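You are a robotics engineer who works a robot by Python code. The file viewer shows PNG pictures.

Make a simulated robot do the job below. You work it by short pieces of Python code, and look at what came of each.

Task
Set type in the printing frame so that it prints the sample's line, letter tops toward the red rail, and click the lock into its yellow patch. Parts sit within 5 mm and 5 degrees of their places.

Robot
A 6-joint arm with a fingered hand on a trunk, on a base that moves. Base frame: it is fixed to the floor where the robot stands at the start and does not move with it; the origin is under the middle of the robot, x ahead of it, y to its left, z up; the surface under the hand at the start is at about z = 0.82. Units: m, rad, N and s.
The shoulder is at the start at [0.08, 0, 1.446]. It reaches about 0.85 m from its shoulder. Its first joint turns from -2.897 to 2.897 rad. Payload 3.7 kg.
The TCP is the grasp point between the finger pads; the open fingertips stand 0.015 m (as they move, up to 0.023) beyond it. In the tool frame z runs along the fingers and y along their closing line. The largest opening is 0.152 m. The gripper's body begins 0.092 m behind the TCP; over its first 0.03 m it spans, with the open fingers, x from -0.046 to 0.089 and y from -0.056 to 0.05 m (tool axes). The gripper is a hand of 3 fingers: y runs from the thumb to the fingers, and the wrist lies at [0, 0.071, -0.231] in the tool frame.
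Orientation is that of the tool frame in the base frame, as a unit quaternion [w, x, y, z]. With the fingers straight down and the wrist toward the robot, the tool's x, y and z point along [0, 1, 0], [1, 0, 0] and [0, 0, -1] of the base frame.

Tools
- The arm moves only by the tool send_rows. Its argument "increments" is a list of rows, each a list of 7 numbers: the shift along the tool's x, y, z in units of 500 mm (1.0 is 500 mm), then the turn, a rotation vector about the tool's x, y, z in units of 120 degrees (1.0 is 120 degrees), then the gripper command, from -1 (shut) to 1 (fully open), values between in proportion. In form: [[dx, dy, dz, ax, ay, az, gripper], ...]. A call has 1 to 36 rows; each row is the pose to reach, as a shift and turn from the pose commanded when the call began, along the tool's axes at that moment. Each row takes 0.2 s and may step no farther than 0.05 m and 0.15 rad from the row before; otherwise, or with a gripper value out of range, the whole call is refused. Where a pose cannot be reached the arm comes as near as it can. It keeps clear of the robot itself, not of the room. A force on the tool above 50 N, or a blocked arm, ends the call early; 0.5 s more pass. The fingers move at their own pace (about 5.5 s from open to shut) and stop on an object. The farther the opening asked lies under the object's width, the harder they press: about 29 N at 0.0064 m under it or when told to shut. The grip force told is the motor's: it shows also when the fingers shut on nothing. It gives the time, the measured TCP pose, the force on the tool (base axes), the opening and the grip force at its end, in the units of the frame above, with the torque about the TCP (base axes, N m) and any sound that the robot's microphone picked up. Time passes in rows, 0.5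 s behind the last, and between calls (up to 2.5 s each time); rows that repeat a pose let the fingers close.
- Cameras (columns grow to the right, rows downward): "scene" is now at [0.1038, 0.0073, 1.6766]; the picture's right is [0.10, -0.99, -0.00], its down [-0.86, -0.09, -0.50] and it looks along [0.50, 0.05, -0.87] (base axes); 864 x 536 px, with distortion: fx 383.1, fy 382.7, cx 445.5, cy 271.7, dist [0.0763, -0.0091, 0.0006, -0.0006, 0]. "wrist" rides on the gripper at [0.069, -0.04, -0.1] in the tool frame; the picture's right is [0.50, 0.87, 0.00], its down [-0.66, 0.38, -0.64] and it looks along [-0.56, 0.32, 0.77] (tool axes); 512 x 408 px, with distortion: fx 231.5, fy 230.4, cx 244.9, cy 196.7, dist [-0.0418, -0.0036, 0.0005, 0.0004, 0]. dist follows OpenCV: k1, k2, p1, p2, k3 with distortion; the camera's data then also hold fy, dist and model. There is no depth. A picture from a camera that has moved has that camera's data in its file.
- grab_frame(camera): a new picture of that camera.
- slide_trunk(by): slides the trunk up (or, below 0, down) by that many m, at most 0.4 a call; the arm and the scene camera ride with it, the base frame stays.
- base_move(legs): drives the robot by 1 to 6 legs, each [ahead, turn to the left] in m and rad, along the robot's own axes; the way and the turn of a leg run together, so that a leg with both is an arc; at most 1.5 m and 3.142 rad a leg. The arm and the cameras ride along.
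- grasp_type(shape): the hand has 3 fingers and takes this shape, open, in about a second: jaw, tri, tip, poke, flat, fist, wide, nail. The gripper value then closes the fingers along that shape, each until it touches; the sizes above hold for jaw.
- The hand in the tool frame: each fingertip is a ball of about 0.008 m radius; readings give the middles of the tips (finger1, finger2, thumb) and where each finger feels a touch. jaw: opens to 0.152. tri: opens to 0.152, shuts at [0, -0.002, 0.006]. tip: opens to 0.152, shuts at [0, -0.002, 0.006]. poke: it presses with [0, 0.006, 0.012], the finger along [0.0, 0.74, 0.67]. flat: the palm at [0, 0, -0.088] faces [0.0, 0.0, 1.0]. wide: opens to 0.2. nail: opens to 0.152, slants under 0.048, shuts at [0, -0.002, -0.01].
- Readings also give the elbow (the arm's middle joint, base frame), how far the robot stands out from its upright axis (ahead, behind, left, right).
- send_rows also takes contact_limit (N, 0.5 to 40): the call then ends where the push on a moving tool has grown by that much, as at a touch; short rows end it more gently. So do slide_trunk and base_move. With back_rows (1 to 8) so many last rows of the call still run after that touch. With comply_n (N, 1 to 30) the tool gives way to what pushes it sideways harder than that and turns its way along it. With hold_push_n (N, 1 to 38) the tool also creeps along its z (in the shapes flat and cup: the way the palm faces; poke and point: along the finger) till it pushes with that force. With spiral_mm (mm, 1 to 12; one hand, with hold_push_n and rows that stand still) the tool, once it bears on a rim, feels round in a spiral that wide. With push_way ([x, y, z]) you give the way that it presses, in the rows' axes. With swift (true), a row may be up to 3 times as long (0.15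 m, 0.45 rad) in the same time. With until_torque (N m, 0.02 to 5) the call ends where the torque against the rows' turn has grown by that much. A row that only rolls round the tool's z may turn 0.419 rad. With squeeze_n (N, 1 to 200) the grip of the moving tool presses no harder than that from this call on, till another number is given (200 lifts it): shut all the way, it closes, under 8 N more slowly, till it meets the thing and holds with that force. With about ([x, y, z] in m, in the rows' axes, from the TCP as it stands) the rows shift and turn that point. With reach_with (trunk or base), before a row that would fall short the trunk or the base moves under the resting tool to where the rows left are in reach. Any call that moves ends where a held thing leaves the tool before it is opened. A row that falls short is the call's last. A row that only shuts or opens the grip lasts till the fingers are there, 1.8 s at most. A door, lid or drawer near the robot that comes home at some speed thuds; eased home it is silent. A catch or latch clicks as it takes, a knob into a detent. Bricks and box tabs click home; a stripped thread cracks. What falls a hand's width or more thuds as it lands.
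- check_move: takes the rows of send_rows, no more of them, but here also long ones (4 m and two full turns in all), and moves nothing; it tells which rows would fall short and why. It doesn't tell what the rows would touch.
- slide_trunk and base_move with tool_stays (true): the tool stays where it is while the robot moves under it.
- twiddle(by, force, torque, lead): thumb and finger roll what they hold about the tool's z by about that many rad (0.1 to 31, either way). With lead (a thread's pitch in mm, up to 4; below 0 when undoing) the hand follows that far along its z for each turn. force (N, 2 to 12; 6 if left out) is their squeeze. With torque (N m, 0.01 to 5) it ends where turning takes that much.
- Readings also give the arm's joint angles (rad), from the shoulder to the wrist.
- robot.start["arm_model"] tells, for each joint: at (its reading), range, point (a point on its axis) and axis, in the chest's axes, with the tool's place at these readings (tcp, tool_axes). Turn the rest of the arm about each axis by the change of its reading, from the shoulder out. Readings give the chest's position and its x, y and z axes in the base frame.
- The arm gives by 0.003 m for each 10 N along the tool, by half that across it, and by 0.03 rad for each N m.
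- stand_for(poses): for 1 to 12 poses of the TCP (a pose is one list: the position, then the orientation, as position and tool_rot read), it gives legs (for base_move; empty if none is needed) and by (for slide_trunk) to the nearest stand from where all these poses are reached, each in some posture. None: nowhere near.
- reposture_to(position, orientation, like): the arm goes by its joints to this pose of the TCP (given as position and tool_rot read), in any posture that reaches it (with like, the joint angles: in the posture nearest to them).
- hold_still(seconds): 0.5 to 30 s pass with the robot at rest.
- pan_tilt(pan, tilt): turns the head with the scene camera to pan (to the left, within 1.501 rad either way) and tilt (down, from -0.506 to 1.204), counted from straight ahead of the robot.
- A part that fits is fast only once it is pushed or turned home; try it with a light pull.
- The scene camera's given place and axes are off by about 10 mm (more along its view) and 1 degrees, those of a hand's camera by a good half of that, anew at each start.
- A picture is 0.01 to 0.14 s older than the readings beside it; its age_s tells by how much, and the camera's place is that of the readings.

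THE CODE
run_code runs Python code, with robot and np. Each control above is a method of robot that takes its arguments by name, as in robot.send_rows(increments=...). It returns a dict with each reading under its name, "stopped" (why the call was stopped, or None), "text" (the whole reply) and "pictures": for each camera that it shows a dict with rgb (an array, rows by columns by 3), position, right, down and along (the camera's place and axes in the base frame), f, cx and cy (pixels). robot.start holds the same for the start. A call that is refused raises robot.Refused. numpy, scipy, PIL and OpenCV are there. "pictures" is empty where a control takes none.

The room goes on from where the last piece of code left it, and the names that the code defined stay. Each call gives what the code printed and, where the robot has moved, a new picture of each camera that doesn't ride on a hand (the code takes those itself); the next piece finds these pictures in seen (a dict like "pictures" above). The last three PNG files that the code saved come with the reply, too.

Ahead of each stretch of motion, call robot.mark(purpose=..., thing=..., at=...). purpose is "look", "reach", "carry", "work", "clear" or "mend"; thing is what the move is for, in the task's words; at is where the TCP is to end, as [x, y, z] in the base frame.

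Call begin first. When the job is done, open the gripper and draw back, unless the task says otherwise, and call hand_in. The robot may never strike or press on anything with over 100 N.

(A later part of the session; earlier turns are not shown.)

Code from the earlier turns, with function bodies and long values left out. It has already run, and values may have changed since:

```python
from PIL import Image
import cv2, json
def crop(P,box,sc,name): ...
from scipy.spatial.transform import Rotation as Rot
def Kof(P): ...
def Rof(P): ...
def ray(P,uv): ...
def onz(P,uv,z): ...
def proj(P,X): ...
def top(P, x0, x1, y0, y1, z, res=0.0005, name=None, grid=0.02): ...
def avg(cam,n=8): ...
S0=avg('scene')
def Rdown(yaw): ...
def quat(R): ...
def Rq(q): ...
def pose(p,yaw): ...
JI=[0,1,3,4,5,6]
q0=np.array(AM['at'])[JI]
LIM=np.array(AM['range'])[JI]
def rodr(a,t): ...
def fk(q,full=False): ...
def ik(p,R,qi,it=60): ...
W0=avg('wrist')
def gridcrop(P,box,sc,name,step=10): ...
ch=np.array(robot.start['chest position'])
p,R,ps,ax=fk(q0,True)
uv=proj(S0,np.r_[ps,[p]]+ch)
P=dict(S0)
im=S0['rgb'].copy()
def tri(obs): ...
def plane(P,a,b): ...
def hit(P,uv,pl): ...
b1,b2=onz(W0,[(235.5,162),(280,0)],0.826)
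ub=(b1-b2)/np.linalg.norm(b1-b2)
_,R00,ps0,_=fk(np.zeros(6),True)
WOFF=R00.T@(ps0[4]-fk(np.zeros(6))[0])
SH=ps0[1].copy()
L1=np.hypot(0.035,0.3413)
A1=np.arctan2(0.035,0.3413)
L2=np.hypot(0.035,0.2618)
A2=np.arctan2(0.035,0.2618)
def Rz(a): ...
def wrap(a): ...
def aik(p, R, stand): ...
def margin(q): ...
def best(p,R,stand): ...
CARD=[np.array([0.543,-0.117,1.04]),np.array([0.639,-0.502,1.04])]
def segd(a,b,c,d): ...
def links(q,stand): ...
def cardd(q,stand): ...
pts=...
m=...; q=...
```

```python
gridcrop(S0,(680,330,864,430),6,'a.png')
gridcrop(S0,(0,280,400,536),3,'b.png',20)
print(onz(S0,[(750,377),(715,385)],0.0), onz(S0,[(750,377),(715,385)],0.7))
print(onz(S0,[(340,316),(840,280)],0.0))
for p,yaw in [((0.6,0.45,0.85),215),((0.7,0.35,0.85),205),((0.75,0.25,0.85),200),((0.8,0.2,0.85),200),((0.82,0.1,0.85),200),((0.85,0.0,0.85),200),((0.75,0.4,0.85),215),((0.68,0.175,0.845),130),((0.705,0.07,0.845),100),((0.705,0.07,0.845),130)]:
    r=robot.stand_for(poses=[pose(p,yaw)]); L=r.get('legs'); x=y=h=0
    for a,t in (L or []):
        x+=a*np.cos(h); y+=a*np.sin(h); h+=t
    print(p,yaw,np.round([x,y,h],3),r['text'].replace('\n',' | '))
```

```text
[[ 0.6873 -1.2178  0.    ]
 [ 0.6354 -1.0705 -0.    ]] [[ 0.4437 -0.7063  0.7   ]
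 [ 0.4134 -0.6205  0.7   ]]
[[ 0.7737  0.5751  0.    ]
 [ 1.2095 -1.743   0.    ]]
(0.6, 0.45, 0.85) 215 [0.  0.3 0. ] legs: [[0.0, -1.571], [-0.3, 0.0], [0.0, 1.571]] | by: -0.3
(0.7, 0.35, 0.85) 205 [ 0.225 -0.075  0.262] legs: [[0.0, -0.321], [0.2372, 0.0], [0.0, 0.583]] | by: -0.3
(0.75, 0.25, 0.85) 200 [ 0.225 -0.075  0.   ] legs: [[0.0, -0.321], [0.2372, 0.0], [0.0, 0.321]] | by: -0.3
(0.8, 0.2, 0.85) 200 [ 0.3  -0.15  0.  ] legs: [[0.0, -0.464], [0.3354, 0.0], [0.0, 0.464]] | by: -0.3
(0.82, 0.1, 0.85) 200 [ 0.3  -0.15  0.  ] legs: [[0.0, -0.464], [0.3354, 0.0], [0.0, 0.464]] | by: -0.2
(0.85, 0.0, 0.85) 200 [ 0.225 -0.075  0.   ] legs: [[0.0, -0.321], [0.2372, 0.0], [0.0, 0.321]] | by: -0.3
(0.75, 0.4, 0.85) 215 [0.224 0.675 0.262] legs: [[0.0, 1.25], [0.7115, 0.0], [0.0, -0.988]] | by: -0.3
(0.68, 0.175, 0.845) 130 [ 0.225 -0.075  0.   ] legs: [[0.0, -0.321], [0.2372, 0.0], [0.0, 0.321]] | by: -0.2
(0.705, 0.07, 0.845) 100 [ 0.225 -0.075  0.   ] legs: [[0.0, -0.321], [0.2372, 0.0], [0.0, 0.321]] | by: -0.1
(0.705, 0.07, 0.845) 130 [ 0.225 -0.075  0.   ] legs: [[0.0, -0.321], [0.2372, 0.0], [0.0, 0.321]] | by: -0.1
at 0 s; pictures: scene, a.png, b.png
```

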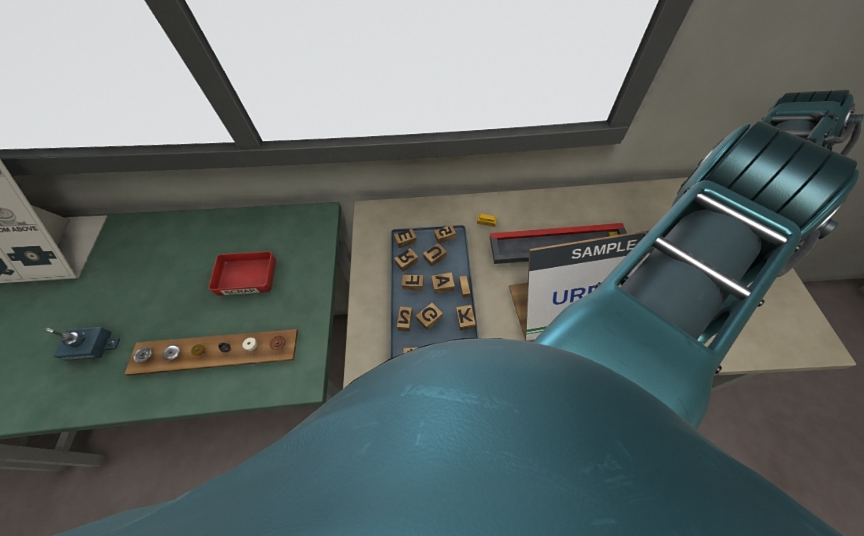

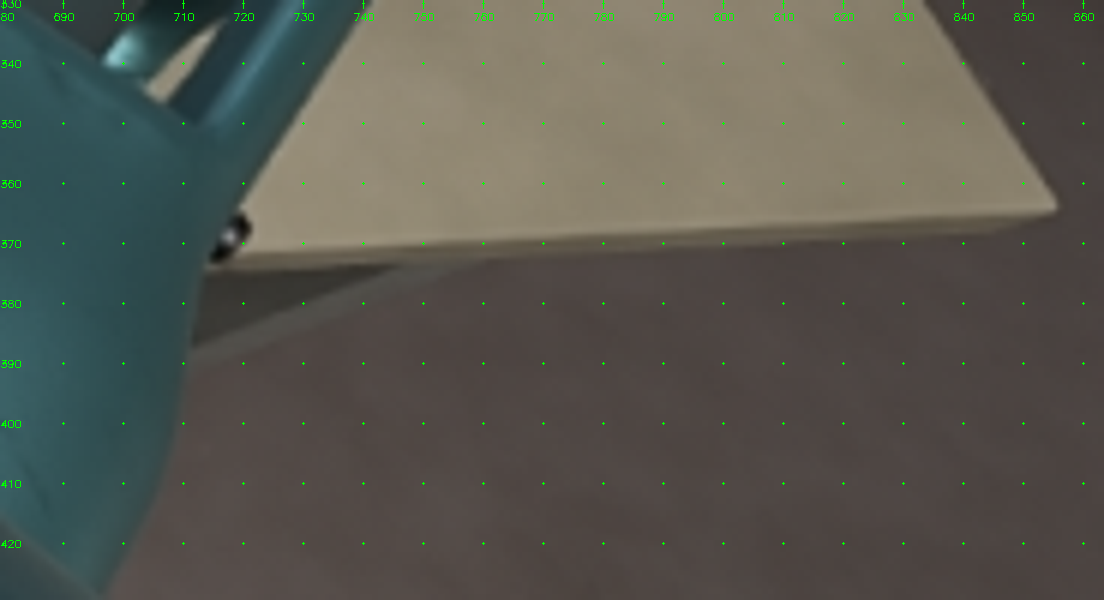

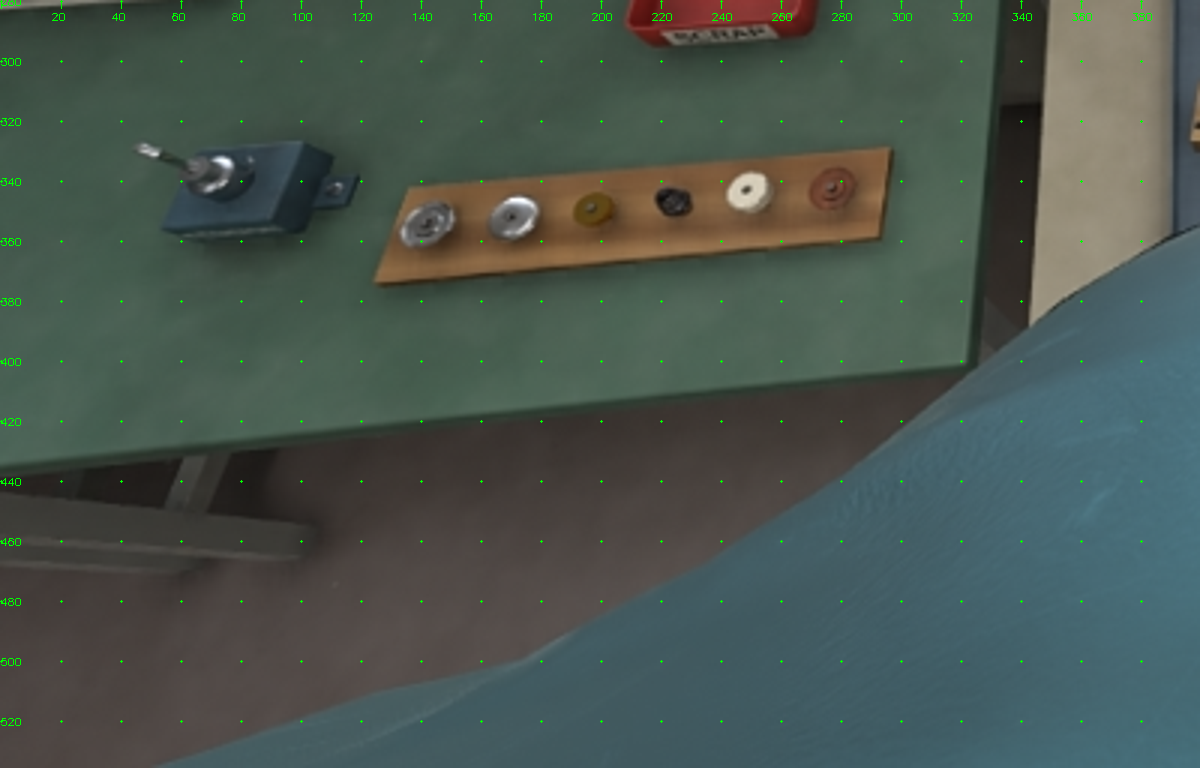

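```python
CARD=[np.array([0.535,-0.113,1.043]),np.array([0.63,-0.495,1.043])]
pts={'Rend':(0.722,-0.37),'Lend':(0.671,-0.098),'lock':(0.76,-0.04),'U':(0.637,0.09),'R':(0.615,0.163),'E':(0.68,0.175),'5':(0.705,0.07),'A':(0.555,0.06),'2':(0.45,0.14),'G':(0.463,0.083),'K':(0.468,-0.003),'sp':(0.55,0.007)}
for stand in [(0.13,-0.035,0.19,1.446),(0.13,-0.035,0.19,1.38),(0.17,-0.055,0.19,1.446),(0.17,-0.055,0.19,1.41),(0.205,-0.08,0.19,1.446)]:
    print(stand)
    for k,xy in pts.items():
        s=''
        for yaw in range(11,371,30):
            q,m=best([*xy,0.845],Rdown(np.radians(yaw)),stand); q2,m2=best([*xy,0.88],Rdown(np.radians(yaw)),stand)
            s+=' %3d:%s'%(yaw,('%3d'%min(999,cardd(q,stand)*1000) if min(m,m2)>0.02 else ('far' if q is None else ' - ')))
        print('%5s'%k,s)
```

```text
(0.13, -0.035, 0.19, 1.446)
 Rend   11:far  41:far  71:far 101:far 131:far 161:far 191:far 221:far 251:far 281:far 311:far 341:far
 Lend   11:far  41:far  71:far 101:105 131: 85 161: 60 191: 42 221: 45 251: 63 281:far 311:far 341:far
 lock   11:far  41:far  71:far 101:far 131:far 161:far 191:far 221:far 251:far 281:far 311:far 341:far
    U   11:far  41:far  71:far 101:228 131:220 161:204 191: -  221:150 251:133 281:135 311:163 341:far
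    R   11:far  41:far  71:far 101:274 131:263 161:253 191:233 221:208 251:188 281:184 311:202 341:far
    E   11:far  41:far  71:far 101:far 131:far 161:254 191:229 221:207 251:198 281:far 311:far 341:far
    5   11:far  41:far  71:far 101:far 131:211 161:184 191: -  221:138 251:139 281:far 311:far 341:far
    A   11: -   41: -   71: -  101:199 131:193 161:182 191: -  221:135 251:111 281:107 311: -  341: - 
    2   11: -   41: -   71: -  101: -  131:291 161:284 191:272 221:250 251:217 281:199 311:203 341: - 
    G   11: -   41: -   71: -  101:235 131:234 161:226 191:215 221:196 251:163 281:143 311: -  341: - 
    K   11: -   41: -   71: -  101:154 131:155 161:151 191:141 221:128 251:103 281: 74 311: -  341: - 
   sp   11: -   41: -   71: -  101:147 131:141 161:130 191:115 221: 88 251: 62 281: 63 311: -  341: - 
(0.13, -0.035, 0.19, 1.38)
 Rend   11:far  41:far  71:far 101:far 131:far 161:far 191:far 221:far 251:far 281:far 311:far 341:far
 Lend   11:far  41: -   71: 94 101: 90 131: 76 161: 51 191: 27 221: 22 251: 28 281: 47 311:far 341:far
 lock   11:far  41:far  71:far 101:far 131:128 161:102 191: 79 221: 71 251:far 281:far 311:far 341:far
    U   11: -   41: -   71: -  101:213 131:214 161:200 191: -  221:147 251:128 281:124 311: -  341: - 
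    R   11: -   41: -   71: -  101:242 131:245 161:248 191:230 221:204 251:184 281:176 311:182 341: - 
    E   11:far  41:far  71:far 101:far 131:239 161:227 191:218 221:198 251:181 281:182 311:far 341:far
    5   11:far  41:far  71:far 101:200 131:190 161:174 191: -  221:126 251:113 281:123 311:far 341:far
    A   11: -   41: -   71: -  101:199 131:193 161:182 191: -  221:135 251:110 281:105 311: -  341: - 
    2   11: -   41: -   71: -  101: -  131:291 161:284 191:272 221:250 251:217 281:199 311: -  341: - 
    G   11: -   41: -   71: -  101: -  131:234 161:226 191:215 221:196 251:163 281:143 311: -  341: - 
    K   11: -   41: -   71: -  101:154 131:155 161:151 191:141 221:128 251:103 281: -  311: -  341: - 
   sp   11: -   41: -   71: -  101:147 131:141 161:130 191: -  221: 88 251: 62 281: -  311: -  341: - 
(0.17, -0.055, 0.19, 1.446)
 Rend   11:far  41:far  71:far 101:far 131:far 161:far 191:far 221:far 251:far 281:far 311:far 341:far
 Lend   11:far  41:122  71:102 101: 93 131: 78 161: 56 191: 37 221: 37 251: 47 281: 68 311:far 341:far
 lock   11:far  41:far  71:far 101:far 131:140 161:110 191: 89 221: 89 251:far 281:far 311:far 341:far
    U   11: -   41: -   71:212 101:209 131:204 161:192 191:170 221:144 251:126 281:124 311:138 341: - 
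    R   11:far  41:far  71:259 101:243 131:236 161:234 191:218 221:196 251:177 281:170 311:180 341:209
    E   11:far  41:far  71:far 101:far 131:253 161:226 191:211 221:191 251:178 281:189 311:far 341:far
    5   11:far  41:far  71:far 101:219 131:188 161:169 191: -  221:126 251:117 281:137 311:far 341:far
    A   11: -   41: -   71: -  101:199 131:193 161:182 191:166 221:134 251:110 281:105 311: -  341: - 
    2   11: -   41: -   71: -  101: -  131:276 161:280 191:271 221: -  251:217 281:198 311:197 341: - 
    G   11: -   41: -   71: -  101: -  131:233 161:226 191:215 221:196 251:163 281:143 311:147 341: - 
    K   11: -   41: -   71: -  101:154 131:155 161:151 191: -  221:128 251:103 281: 74 311: -  341: - 
   sp   11: -   41: -   71: -  101:147 131:141 161:130 191: -  221: 88 251: 62 281: 61 311: -  341: - 
(0.17, -0.055, 0.19, 1.41)
 Rend   11:far  41:far  71:far 101:far 131:far 161:far 191:far 221:far 251:far 281:far 311:far 341:far
 Lend   11: -   41: -   71: 88 101: 85 131: 73 161: 51 191: 29 221: 25 251: 30 281: 42 311: -  341: - 
 lock   11:far  41:far  71:far 101:157 131:118 161: 96 191: 74 221: 64 251: 86 281:far 311:far 341:far
    U   11: -   41: -   71: -  101:196 131:200 161:189 191:168 221:141 251:122 281:118 311: -  341: - 
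    R   11: -   41: -   71: -  101:225 131:225 161:226 191:216 221:194 251:174 281:165 311:171 341: - 
    E   11:far  41:far  71:far 101:266 131:225 161:210 191:201 221:185 251:170 281:169 311:206 341:far
    5   11:far  41:far  71:far 101:186 131:178 161:164 191: -  221:119 251:107 281:113 311:160 341:far
    A   11: -   41: -   71: -  101:199 131:193 161:182 191:166 221:134 251:110 281:103 311: -  341: - 
    2   11: -   41: -   71: -  101: -  131:271 161:279 191:270 221: -  251:217 281:198 311:196 341: - 
    G   11: -   41: -   71: -  101: -  131:233 161:226 191:215 221:196 251:163 281:143 311: -  341: - 
    K   11: -   41: -   71: -  101:154 131:155 161:151 191: -  221:128 251:103 281: -  311: -  341: - 
   sp   11: -   41: -   71: -  101:147 131:141 161:130 191: -  221: 88 251: 62 281: 59 311: -  341: - 
(0.205, -0.08, 0.19, 1.446)
 Rend   11:far  41:far  71:far 101:far 131: 66 161: 56 191:far 221:far 251:far 281:far 311:far 341:far
 Lend   11: -   41: -   71: 85 101: 82 131: 71 161: 51 191: 33 221: 33 251: 38 281: 50 311: -  341: - 
 lock   11:far  41:far  71:far 101:153 131:115 161: 93 191: 73 221: 66 251: 86 281:far 311:far 341:far
    U   11: -   41: -   71: -  101:185 131:185 161:176 191:158 221:134 251:116 281:111 311:121 341: - 
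    R   11: -   41: -   71: -  101:218 131:209 161:206 191:199 221:180 251:162 281:154 311:162 341:181
    E   11:far  41:far  71:far 101:far 131:224 161:200 191:187 221:173 251:160 281:166 311:213 341:far
    5   11:far  41:far  71:far 101:185 131:170 161:153 191:133 221:113 251:102 281:110 311:151 341:far
    A   11: -   41: -   71: -  101:192 131:193 161:182 191:166 221:134 251:108 281:100 311: -  341: - 
    2   11: -   41: -   71: -  101: -  131:238 161:246 191:248 221:235 251:211 281:192 311:187 341: - 
    G   11: -   41: -   71: -  101: -  131:233 161:226 191:215 221: -  251:163 281:143 311:145 341: - 
    K   11: -   41: -   71: -  101:154 131:155 161:151 191:141 221:128 251:103 281: 74 311: -  341: - 
   sp   11: -   41: -   71: -  101:147 131:141 161:130 191: -  221: 88 251: 62 281: 59 311: -  341: -
at 0 s; pictures: none, as the robot has not moved
```

```python
def sim_legs(L,s=(0,0,0)):
    x,y,h=s
    for a,t in L:
        for i in range(100):
            h+=t/200; x+=a/100*np.cos(h); y+=a/100*np.sin(h); h+=t/200
    return x,y,h
L=[[0.03,-0.39],[0.142,0],[0.03,0.58]]; print(sim_legs(L))
def show(r):
    global last
    last=r
    print('stopped:',r['stopped'])
    print(r['text'])
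robot.mark(purpose='reach',thing='type U',at=[0.72,-0.355,1.12])
r=robot.slide_trunk(by=0.025)
r=robot.base_move(legs=L); show(r)
SHOTS=[]
def snap(n=4):
    P=avg('wrist',n); P['tcp']=np.array(last['position']); P['R']=Rq(last['tool_rot']); P['tips']=np.array(last['fingertips']); SHOTS.append(P); print('shot',len(SHOTS)-1); return P
W=snap(); crop(W,(0,0,512,408),2,'a.png')
```

```text
(np.float64(0.1900158905485634), np.float64(-0.06271618763274281), 0.19000000000000072)
stopped: None
t: 5.3
position: [0.7186, -0.3444, 1.1218]
tool_rot: [-0.001, 0.636, 0.772, 0.0]
ft_force: [-0.2, -0.4, -0.3]
torque: [0.03, -0.02, 0.0]
gripper_width: 0.1519
finger_force: 0.1
shape: jaw
fingertips: [[0.0726, 0.0426, 0.0056], [-0.0726, 0.0425, 0.0062], [0.0, -0.0845, 0.0067]]
joint angles: [0.689, 1.354, 0.0, 0.038, -0.452, -1.932, -0.733]
elbow: [0.5689, -0.2129, 1.4354]
trunk travel left (down, up): [-0.832, 0.008]
robot x, y, heading: [0.1909, -0.059, 0.193]
stands out: [0.599, 0.268, 0.304, 0.463]
chest position: [0.189, -0.0637, 1.4716]
chest axes: [[0.9817, 0.1907, 0.0001], [-0.1907, 0.9817, 0.0008], [0.0001, -0.0008, 1.0]]
head pan, tilt: [0.103, 1.049]
shot 0
at 5 s; pictures: scene, a.png
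```

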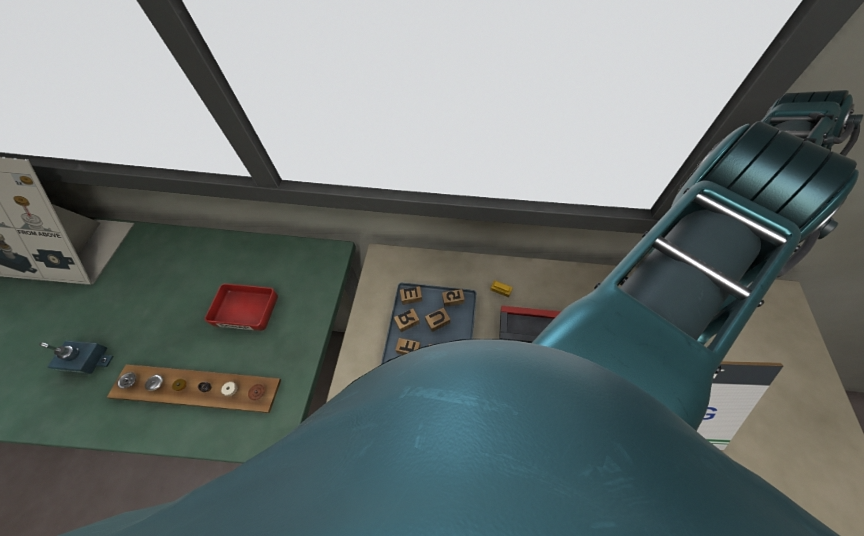

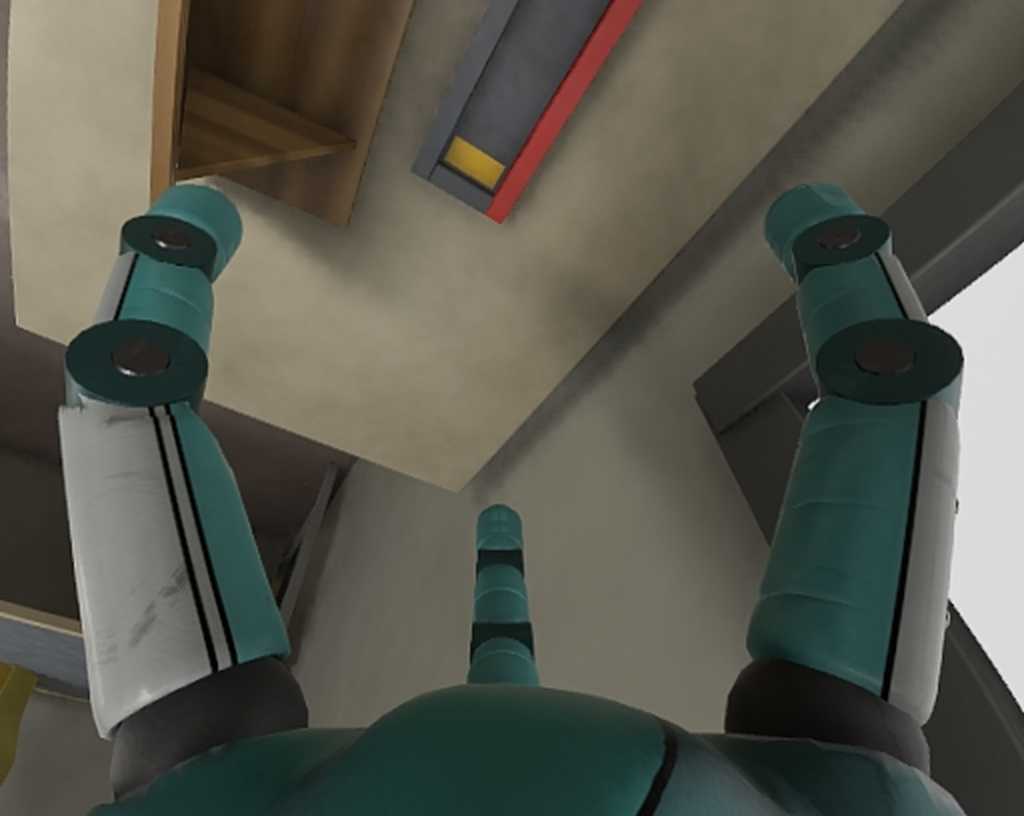

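```python
from scipy.spatial.transform import Slerp
S1=avg('scene')
def stand_now():
    c=last['chest position']; a=last['chest axes'][0]; return (c[0],c[1],np.arctan2(a[1],a[0]),c[2])
def cur(): return np.array(last['position']),Rq(last['tool_rot'])
def yaw_of(R): return np.degrees(np.arctan2(R[1,1],R[0,1]))%360
def RD(y): return Rdown(np.radians(y))
G=1.0
def gval(w): return float(np.clip(w/0.152*2-1,-1,1))
def dense(wps,start=None,smooth=0.25):
    p,R=start or cur(); Ps=[p]+[np.array(w[0],float) for w in wps]; Rs=[R]+[w[1] for w in wps]
    PP=[Ps[0]];QQ=[Rot.from_matrix(Rs[0]).as_quat()]
    for i in range(len(wps)):
        rv=Rot.from_matrix(Rs[i].T@Rs[i+1]).as_rotvec()
        n=max(2,int(max(np.linalg.norm(Ps[i+1]-Ps[i])/0.001,np.linalg.norm(rv)/0.004)))
        for t in np.arange(1,n+1)/n:
            PP.append(Ps[i]+t*(Ps[i+1]-Ps[i])); q=(Rot.from_matrix(Rs[i])*Rot.from_rotvec(rv*t)).as_quat()
            QQ.append(q if q@QQ[-1]>0 else -q)
    X=np.c_[np.array(PP),np.array(QQ)]
    k=min(int(smooth*40),len(X)//3)
    if k>1 and len(wps)>1:
        Y=np.r_[2*X[0]-X[k:0:-1],X,2*X[-1]-X[-2:-k-2:-1]]; w=np.hanning(2*k+3)[1:-1]; w/=w.sum()
        X=np.array([np.convolve(Y[:,j],w,'valid') for j in range(7)]).T
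    return X[:,:3],Rot.from_quat(X[:,3:])
def path(wps,v=0.035,w=0.13,start=None,smooth=0.25,ease=True):
    P,Rr=dense(wps,start,smooth)
    ds=np.maximum(np.linalg.norm(np.diff(P,axis=0),axis=1)/v,(Rr[:-1].inv()*Rr[1:]).magnitude()/w)+1e-9
    s=np.r_[0,np.cumsum(ds)]
    n=int(np.ceil(s[-1]+(1.0 if ease else 0))); st=np.ones(n)
    if ease and n>=3: st[0]=0.55; st[-1]=0.45
    t=np.minimum(np.cumsum(st)/st.sum()*s[-1],s[-1])
    sl=Slerp(s,Rr)
    return [(np.array([np.interp(a,s,P[:,j]) for j in range(3)]),sl(a).as_matrix()) for a in t]
def torows(poses,g=None,g0=None):
    p0,R0=cur(); n=len(poses); g0=G if g0 is None else g0
    gs=[g0]*n if g is None else (list(g) if hasattr(g,'__len__') else [g]*n)
    return [[float(x) for x in np.r_[R0.T@(p-p0)/0.5,Rot.from_matrix(R0.T@R).as_rotvec()/np.radians(120),gg]] for (p,R),gg in zip(poses,gs)]
def audit(poses,stand=None,verbose=False):
    st=stand or stand_now(); mm=9;cd=9;qp=None;jump=0
    for i,(p,R) in enumerate(poses):
        q,m=best(p,R,st)
        if q is None: print(i,'far',p); mm=-9; continue
        c=cardd(q,st); mm=min(mm,m); cd=min(cd,c)
        if qp is not None: jump=max(jump,np.abs(q-qp).max())
        qp=q
        if verbose: print(i,p,round(yaw_of(R)),np.round(q,2),round(m,2),round(c,3))
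    print('rows',len(poses),'margin %.2f card %.3f jump %.2f'%(mm,cd,jump)); return mm,cd,jump
def go(poses,g=None,quiet=False,**kw):
    global G,last
    gs=[G]*len(poses) if g is None else (list(g) if hasattr(g,'__len__') else [g]*len(poses))
    for i in range(0,len(poses),36):
        rows=torows(poses[i:i+36],gs[i:i+36]); r=robot.send_rows(increments=rows,**kw); last=r; G=rows[-1][6]
        if r['stopped']: break
    brief(r); print('  err mm',np.round((np.array(r['position'])-poses[-1][0])*1000,1),'deg',np.round(np.degrees(Rot.from_matrix(Rq(r['tool_rot'])@poses[-1][1].T).as_rotvec()),2))
    return r
def brief(r):
    skip=('tool_rot','shape','elbow','robot x','stands out','chest axes','head pan','trunk travel')
    print('stopped:',r['stopped'],'| yaw %.1f'%yaw_of(Rq(r['tool_rot'])),'|',' | '.join(l for l in r['text'].split('\n') if not l.startswith(skip)))
P1=path([((0.735,-0.20,1.02),RD(58))]); audit(P1,verbose=True)
P2=path([((0.69,-0.04,0.96),RD(88))],start=P1[-1]); audit(P2,verbose=True)
print(robot.check_move(increments=torows(P1+P2))['text'])
top(W,0.6,0.85,-0.5,-0.22,0.835,0.0003,'a.png')
```

```text
0 [ 0.7199 -0.3331  1.1138] 15 [ 0.67  1.11  0.56 -0.54 -2.16 -0.92] -0.15 0.29
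1 [ 0.7222 -0.3124  1.0993] 21 [ 0.62  1.02  0.71 -0.59 -2.17 -1.04] -0.16 0.26
2 [ 0.7246 -0.2918  1.0847] 28 [ 0.58  0.94  0.82 -0.63 -2.15 -1.13] -0.15 0.237
3 [ 0.7269 -0.2712  1.0702] 35 [ 0.53  0.88  0.89 -0.66 -2.12 -1.2 ] -0.12 0.219
4 [ 0.7293 -0.2505  1.0556] 42 [ 0.49  0.83  0.95 -0.68 -2.08 -1.27] -0.08 0.203
5 [ 0.7316 -0.2299  1.0411] 48 [ 0.44  0.78  1.   -0.69 -2.04 -1.33] -0.03 0.19
6 [ 0.7339 -0.2093  1.0265] 55 [ 0.39  0.73  1.03 -0.7  -1.98 -1.38] 0.03 0.179
7 [ 0.735 -0.2    1.02 ] 58 [ 0.37  0.71  1.04 -0.7  -1.96 -1.4 ] 0.05 0.176
rows 8 margin -0.16 card 0.176 jump 0.15
0 [ 0.7309 -0.1853  1.0145] 61 [ 0.34  0.67  1.1  -0.71 -1.96 -1.42] 0.05 0.168
1 [ 0.7234 -0.1587  1.0045] 66 [ 0.29  0.61  1.18 -0.71 -1.95 -1.46] 0.06 0.16
2 [ 0.7159 -0.132   0.9945] 71 [ 0.23  0.55  1.25 -0.72 -1.94 -1.49] 0.07 0.155
3 [ 0.7084 -0.1053  0.9845] 76 [ 0.17  0.5   1.29 -0.72 -1.92 -1.51] 0.09 0.151
4 [ 0.7009 -0.0787  0.9745] 81 [ 0.1   0.46  1.33 -0.72 -1.9  -1.52] 0.11 0.152
5 [ 0.6934 -0.052   0.9645] 86 [ 0.04  0.43  1.35 -0.72 -1.88 -1.53] 0.13 0.156
6 [ 0.69 -0.04  0.96] 88 [ 0.01  0.41  1.36 -0.71 -1.86 -1.53] 0.14 0.159
rows 7 margin 0.05 card 0.151 jump 0.08
would fall short: row 1, 2, 3, 4, 5, 6, 7, 8, 9, 10, 11, 12, 13, 14, 15 (row 1: joint 3 at its end (1 is at the shoulder); short by 0.007 m and 0.035 rad; another posture of the arm reaches the last pose; with reach_with the robot looks for a place from which the rows are in reach)
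fingertips at the last pose, as now bent (base frame): [[0.619, 0.005, 0.953], [0.765, 0.0, 0.953], [0.688, -0.123, 0.953]]
at 5 s; pictures: scene, a.png
```

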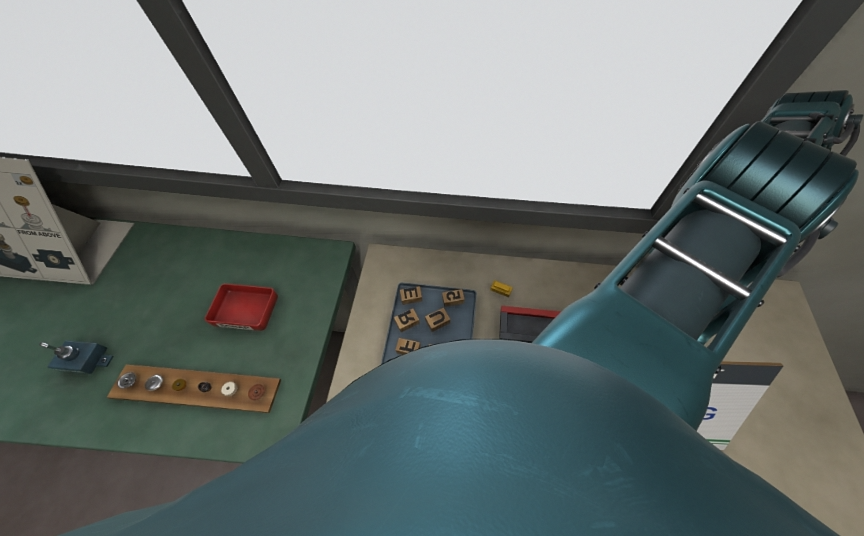

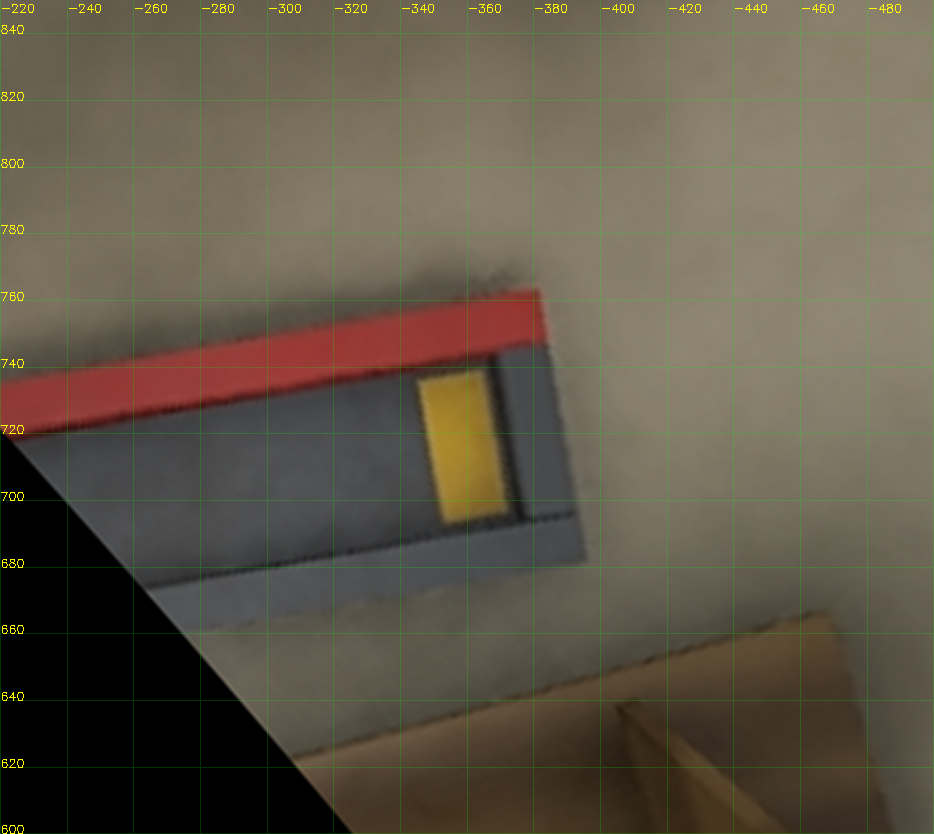

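```python
def wfk(q,st=None):
    st=st or stand_now(); p,R=fk(q); Rb=Rz(st[2]); return Rb@p+[st[0],st[1],st[3]],Rb@R
def jw(a,b,n=12,st=None):
    st=st or stand_now(); qa=best(*a,st)[0]; qb=best(*b,st)[0]
    if qa is None: qa=np.array(last['joint angles'])[JI]
    return [wfk(qa+(qb-qa)*t,st) for t in np.arange(1,n)/n]+[(np.array(b[0],float),b[1])]
P1=path(jw(cur(),((0.735,-0.215,0.96),RD(45)))); audit(P1,verbose=True)
c=robot.check_move(increments=torows(P1)); print(c['text'])
if 'would fall short' not in c['text']:
    robot.mark(purpose='reach',thing='type U',at=[0.735,-0.215,0.96])
    go(P1); W=snap(); crop(W,(0,0,512,408),2,'a.png')
```

```text
0 [ 0.7233 -0.3337  1.1066] 14 [ 0.66  1.16  0.43 -0.51 -2.09 -0.86] -0.09 0.286
1 [ 0.7303 -0.3135  1.0791] 19 [ 0.62  1.1   0.45 -0.52 -2.03 -0.89] -0.03 0.27
2 [ 0.7352 -0.2924  1.0518] 25 [ 0.57  1.05  0.47 -0.54 -1.98 -0.91] 0.03 0.256
3 [ 0.738  -0.2705  1.0247] 31 [ 0.53  0.99  0.49 -0.55 -1.92 -0.94] 0.09 0.242
4 [ 0.7385 -0.2481  0.998 ] 36 [ 0.48  0.93  0.51 -0.57 -1.86 -0.97] 0.15 0.223
5 [ 0.7366 -0.2253  0.9717] 42 [ 0.43  0.88  0.53 -0.58 -1.8  -1.  ] 0.21 0.203
6 [ 0.735 -0.215  0.96 ] 45 [ 0.41  0.85  0.53 -0.59 -1.77 -1.01] 0.24 0.195
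rows 7 margin -0.09 card 0.195 jump 0.06
would fall short: row 7 (row 7: joint 3 at its end (1 is at the shoulder); short by 0.016 m and 0.052 rad; another posture of the arm reaches the last pose; with reach_with the robot looks for a place from which the rows are in reach)
fingertips at the last pose, as now bent (base frame): [[0.714, -0.133, 0.953], [0.817, -0.237, 0.954], [0.676, -0.274, 0.954]]
at 5 s; pictures: scene
```

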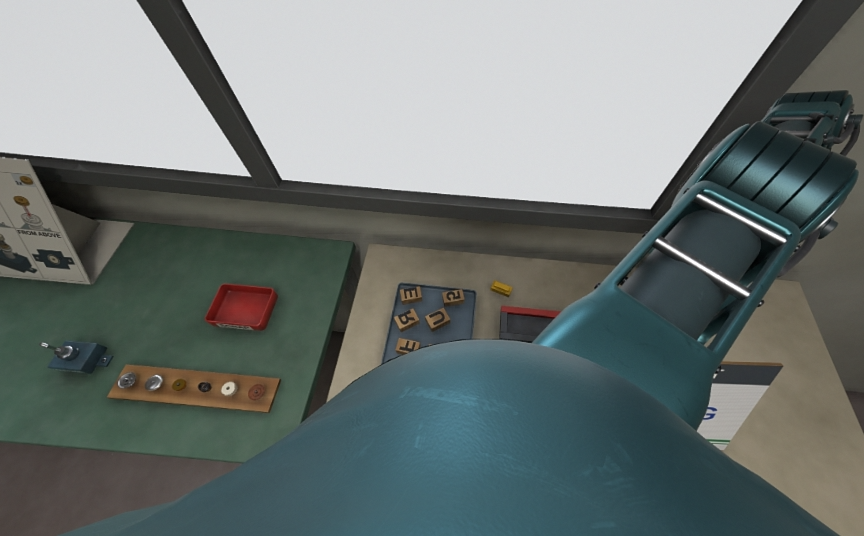

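```python
def like(q): return [float(x) for x in [q[0],q[1],0,q[2],q[3],q[4],q[5]]]
def repost(p,R):
    global last
    q,m=best(p,R,stand_now()); print(q,m)
    r=robot.reposture_to(position=[float(x) for x in p],orientation=quat(R),like=like(q)); last=r; brief(r); return r
robot.mark(purpose='reach',thing='type U',at=[0.725,-0.21,0.96])
repost((0.725,-0.21,0.96),RD(42))
W=snap(); crop(W,(0,0,512,408),2,'a.png')
```

```text
[ 0.4125  0.7899  0.6622 -0.5775 -1.8533 -1.0033] 0.15379918664196168
stopped: None | yaw 42.1 | t: 7.1 | position: [0.7246, -0.211, 0.9592] | ft_force: [-0.4, -0.7, 0.0] | torque: [0.03, -0.01, 0.0] | gripper_width: 0.1519 | finger_force: 0.0 | fingertips: [[0.0726, 0.0426, 0.0056], [-0.0726, 0.0425, 0.0062], [0.0, -0.0845, 0.0067]] | joint angles: [0.414, 0.794, 0.0, 0.658, -0.579, -1.855, -1.007] | chest position: [0.1886, -0.063, 1.4687]
shot 1
at 7 s; pictures: scene, a.png
```

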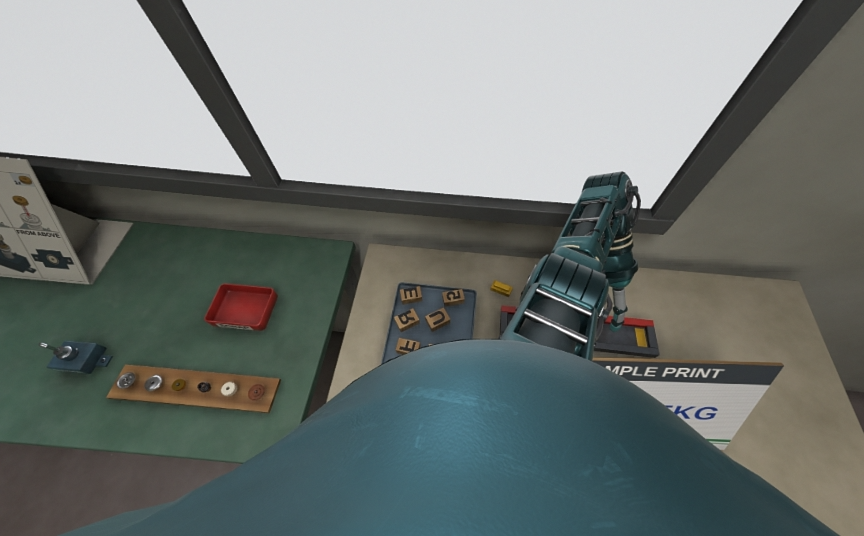

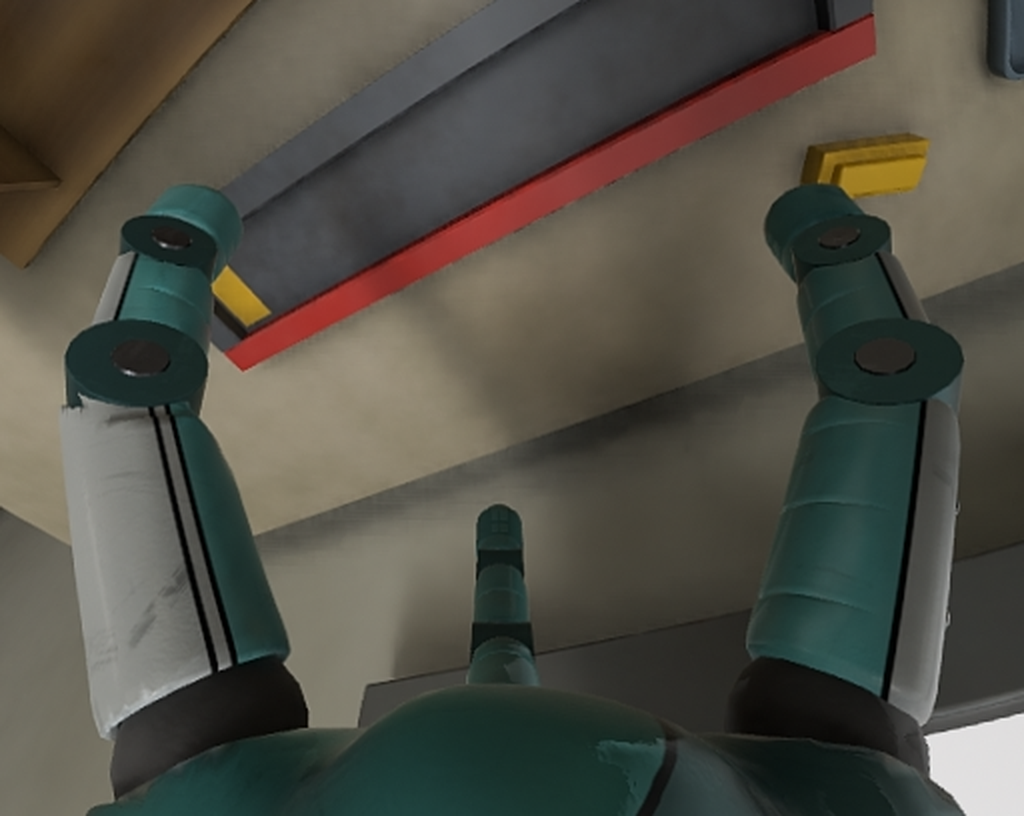

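```python
S2=avg('scene')
P2=path([((0.69,-0.085,0.915),RD(80))]); audit(P2)
c=robot.check_move(increments=torows(P2)); print(c['text'])
if 'would fall short' not in c['text']:
    robot.mark(purpose='reach',thing='type U',at=[0.69,-0.085,0.915])
    go(P2); W=snap(); crop(W,(0,0,512,408),2,'a.png')
```

```text
rows 7 margin 0.14 card 0.127 jump 0.12
every row is in reach
fingertips at the last pose, as now bent (base frame): [[0.626, -0.03, 0.909], [0.77, -0.055, 0.91], [0.676, -0.167, 0.91]]
stopped: None | yaw 79.9 | t: 8.9 | position: [0.6909, -0.0851, 0.9156] | ft_force: [0.3, 0.1, 0.3] | torque: [0.01, 0.0, 0.02] | gripper_width: 0.1519 | finger_force: 0.0 | fingertips: [[0.0726, 0.0426, 0.0056], [-0.0726, 0.0425, 0.0062], [0.0, -0.0845, 0.0067]] | joint angles: [0.115, 0.431, 0.0, 1.162, -0.689, -1.747, -1.389] | joints allow a turn about the tool's z of: [0.698, -1.571] | chest position: [0.188, -0.0622, 1.4705]
  err mm [ 0.9 -0.1  0.6] deg [-0.25 -0.21 -0.1 ]
shot 2
at 9 s; pictures: scene, a.png
```

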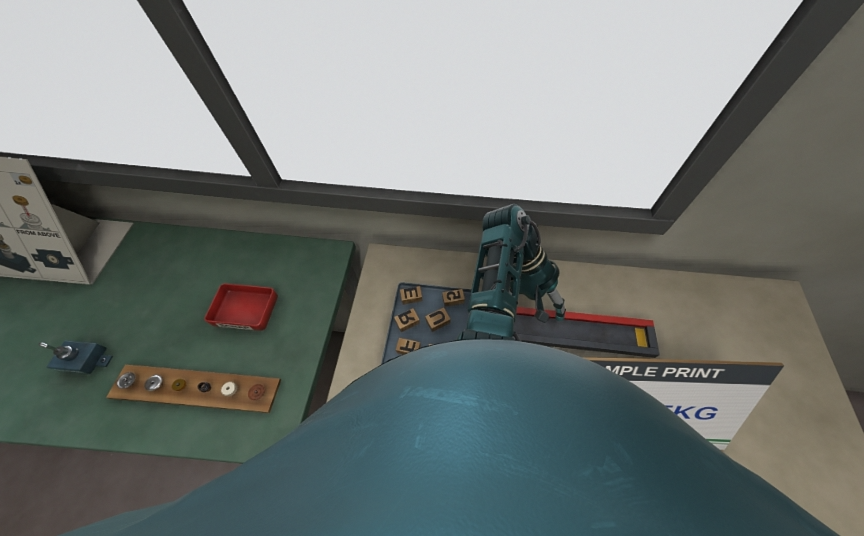

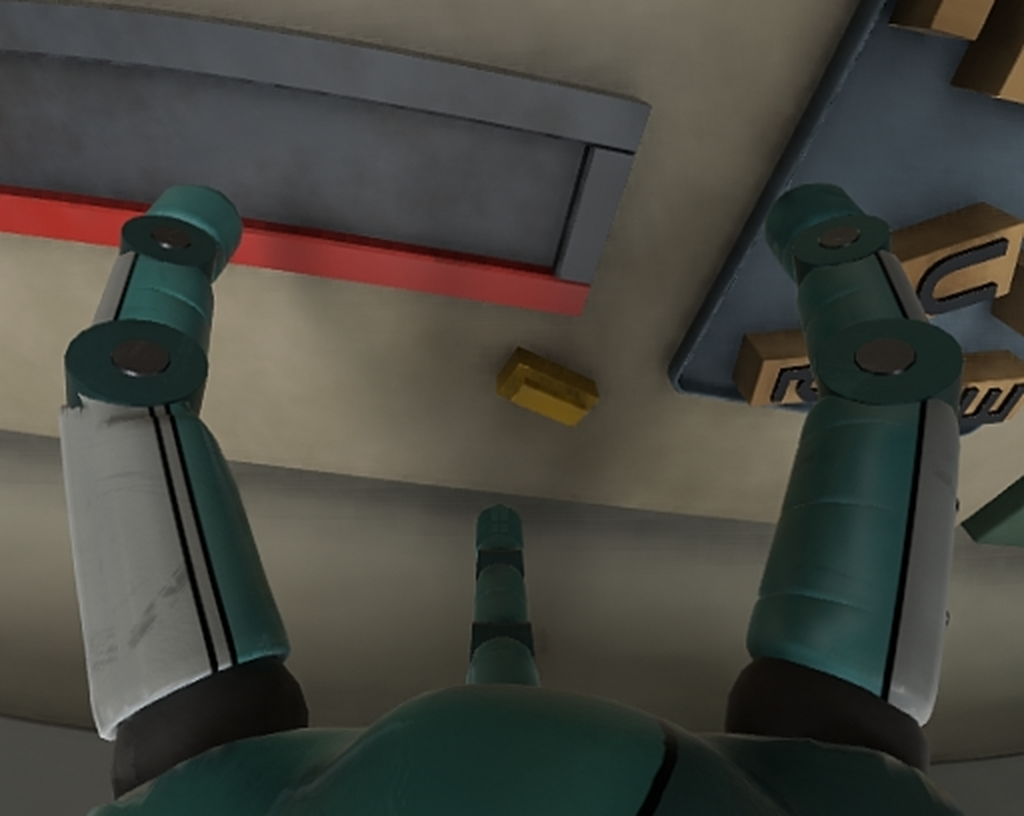

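```python
S3=avg('scene')
P3=path([((0.635,0.06,0.925),RD(150))]); audit(P3)
c=robot.check_move(increments=torows(P3)); print(c['text'])
if 'would fall short' not in c['text']:
    robot.mark(purpose='reach',thing='type U',at=[0.635,0.06,0.925])
    go(P3,gval(0.095)); W=snap(); crop(W,(0,0,512,408),2,'a.png')
```

```text
rows 11 margin 0.28 card 0.133 jump 0.08
every row is in reach
fingertips at the last pose, as now bent (base frame): [[0.562, 0.019, 0.92], [0.635, 0.145, 0.92], [0.708, 0.019, 0.919]]
stopped: None | yaw 149.9 | t: 11.4 | position: [0.6355, 0.0613, 0.9259] | ft_force: [-0.4, 0.1, 0.4] | torque: [0.02, -0.02, -0.01] | gripper_width: 0.0943 | finger_force: 0.0 | fingertips: [[0.0476, 0.0277, 0.0062], [-0.0484, 0.0273, 0.0057], [0.0, -0.0555, 0.0059]] | joint angles: [-0.25, 0.12, 0.0, 1.662, -0.571, -1.375, -2.182] | joints allow a turn about the tool's z of: [1.047, -0.698] | chest position: [0.188, -0.0624, 1.4704]
  err mm [0.5 1.3 0.9] deg [-0.11  0.2  -0.1 ]
shot 3
at 11 s; pictures: scene, a.png
```

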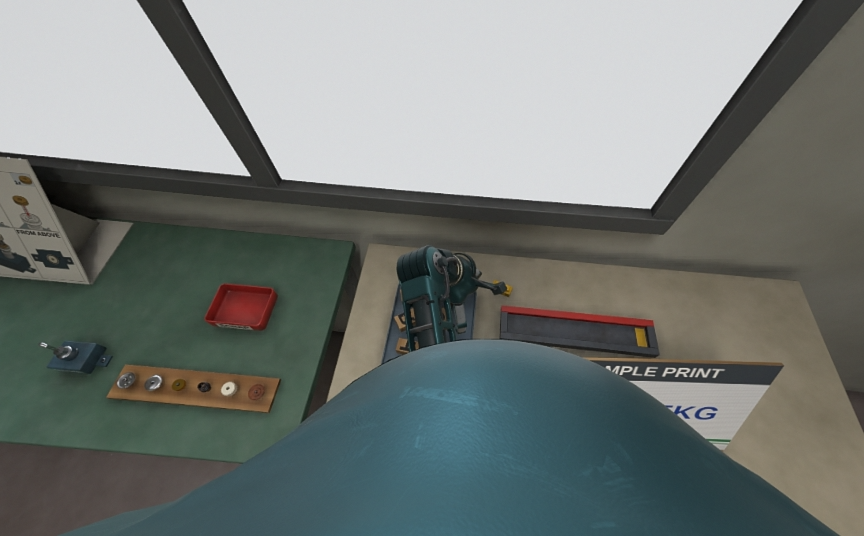

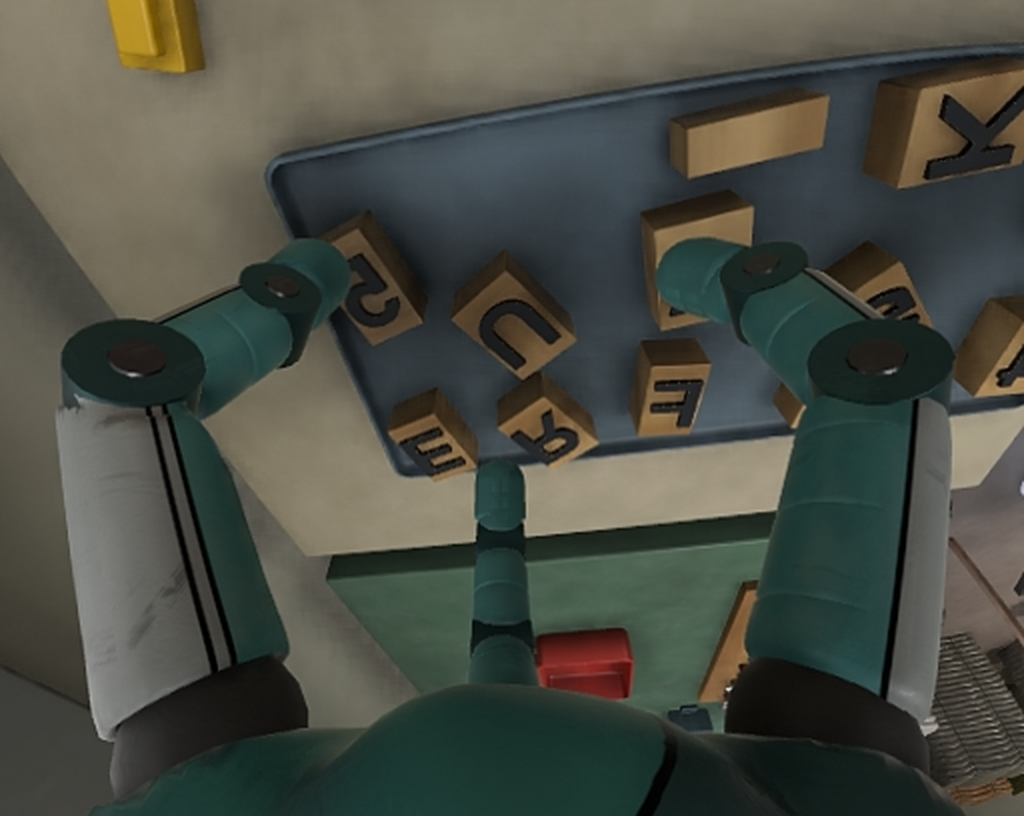

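```python
S4=avg('scene')
def bright(P,g=0.6):
    Q=dict(P); Q['rgb']=(255*(P['rgb']/255.)**g).astype(np.uint8); return Q
gridcrop(bright(SHOTS[3]),(140,80,400,250),5,'a.png')
gridcrop(bright(SHOTS[2]),(235,30,512,230),5,'b.png')
gridcrop(bright(SHOTS[1]),(370,0,512,110),8,'c.png')
```

```text
at 11 s; pictures: a.png, b.png, c.png
```

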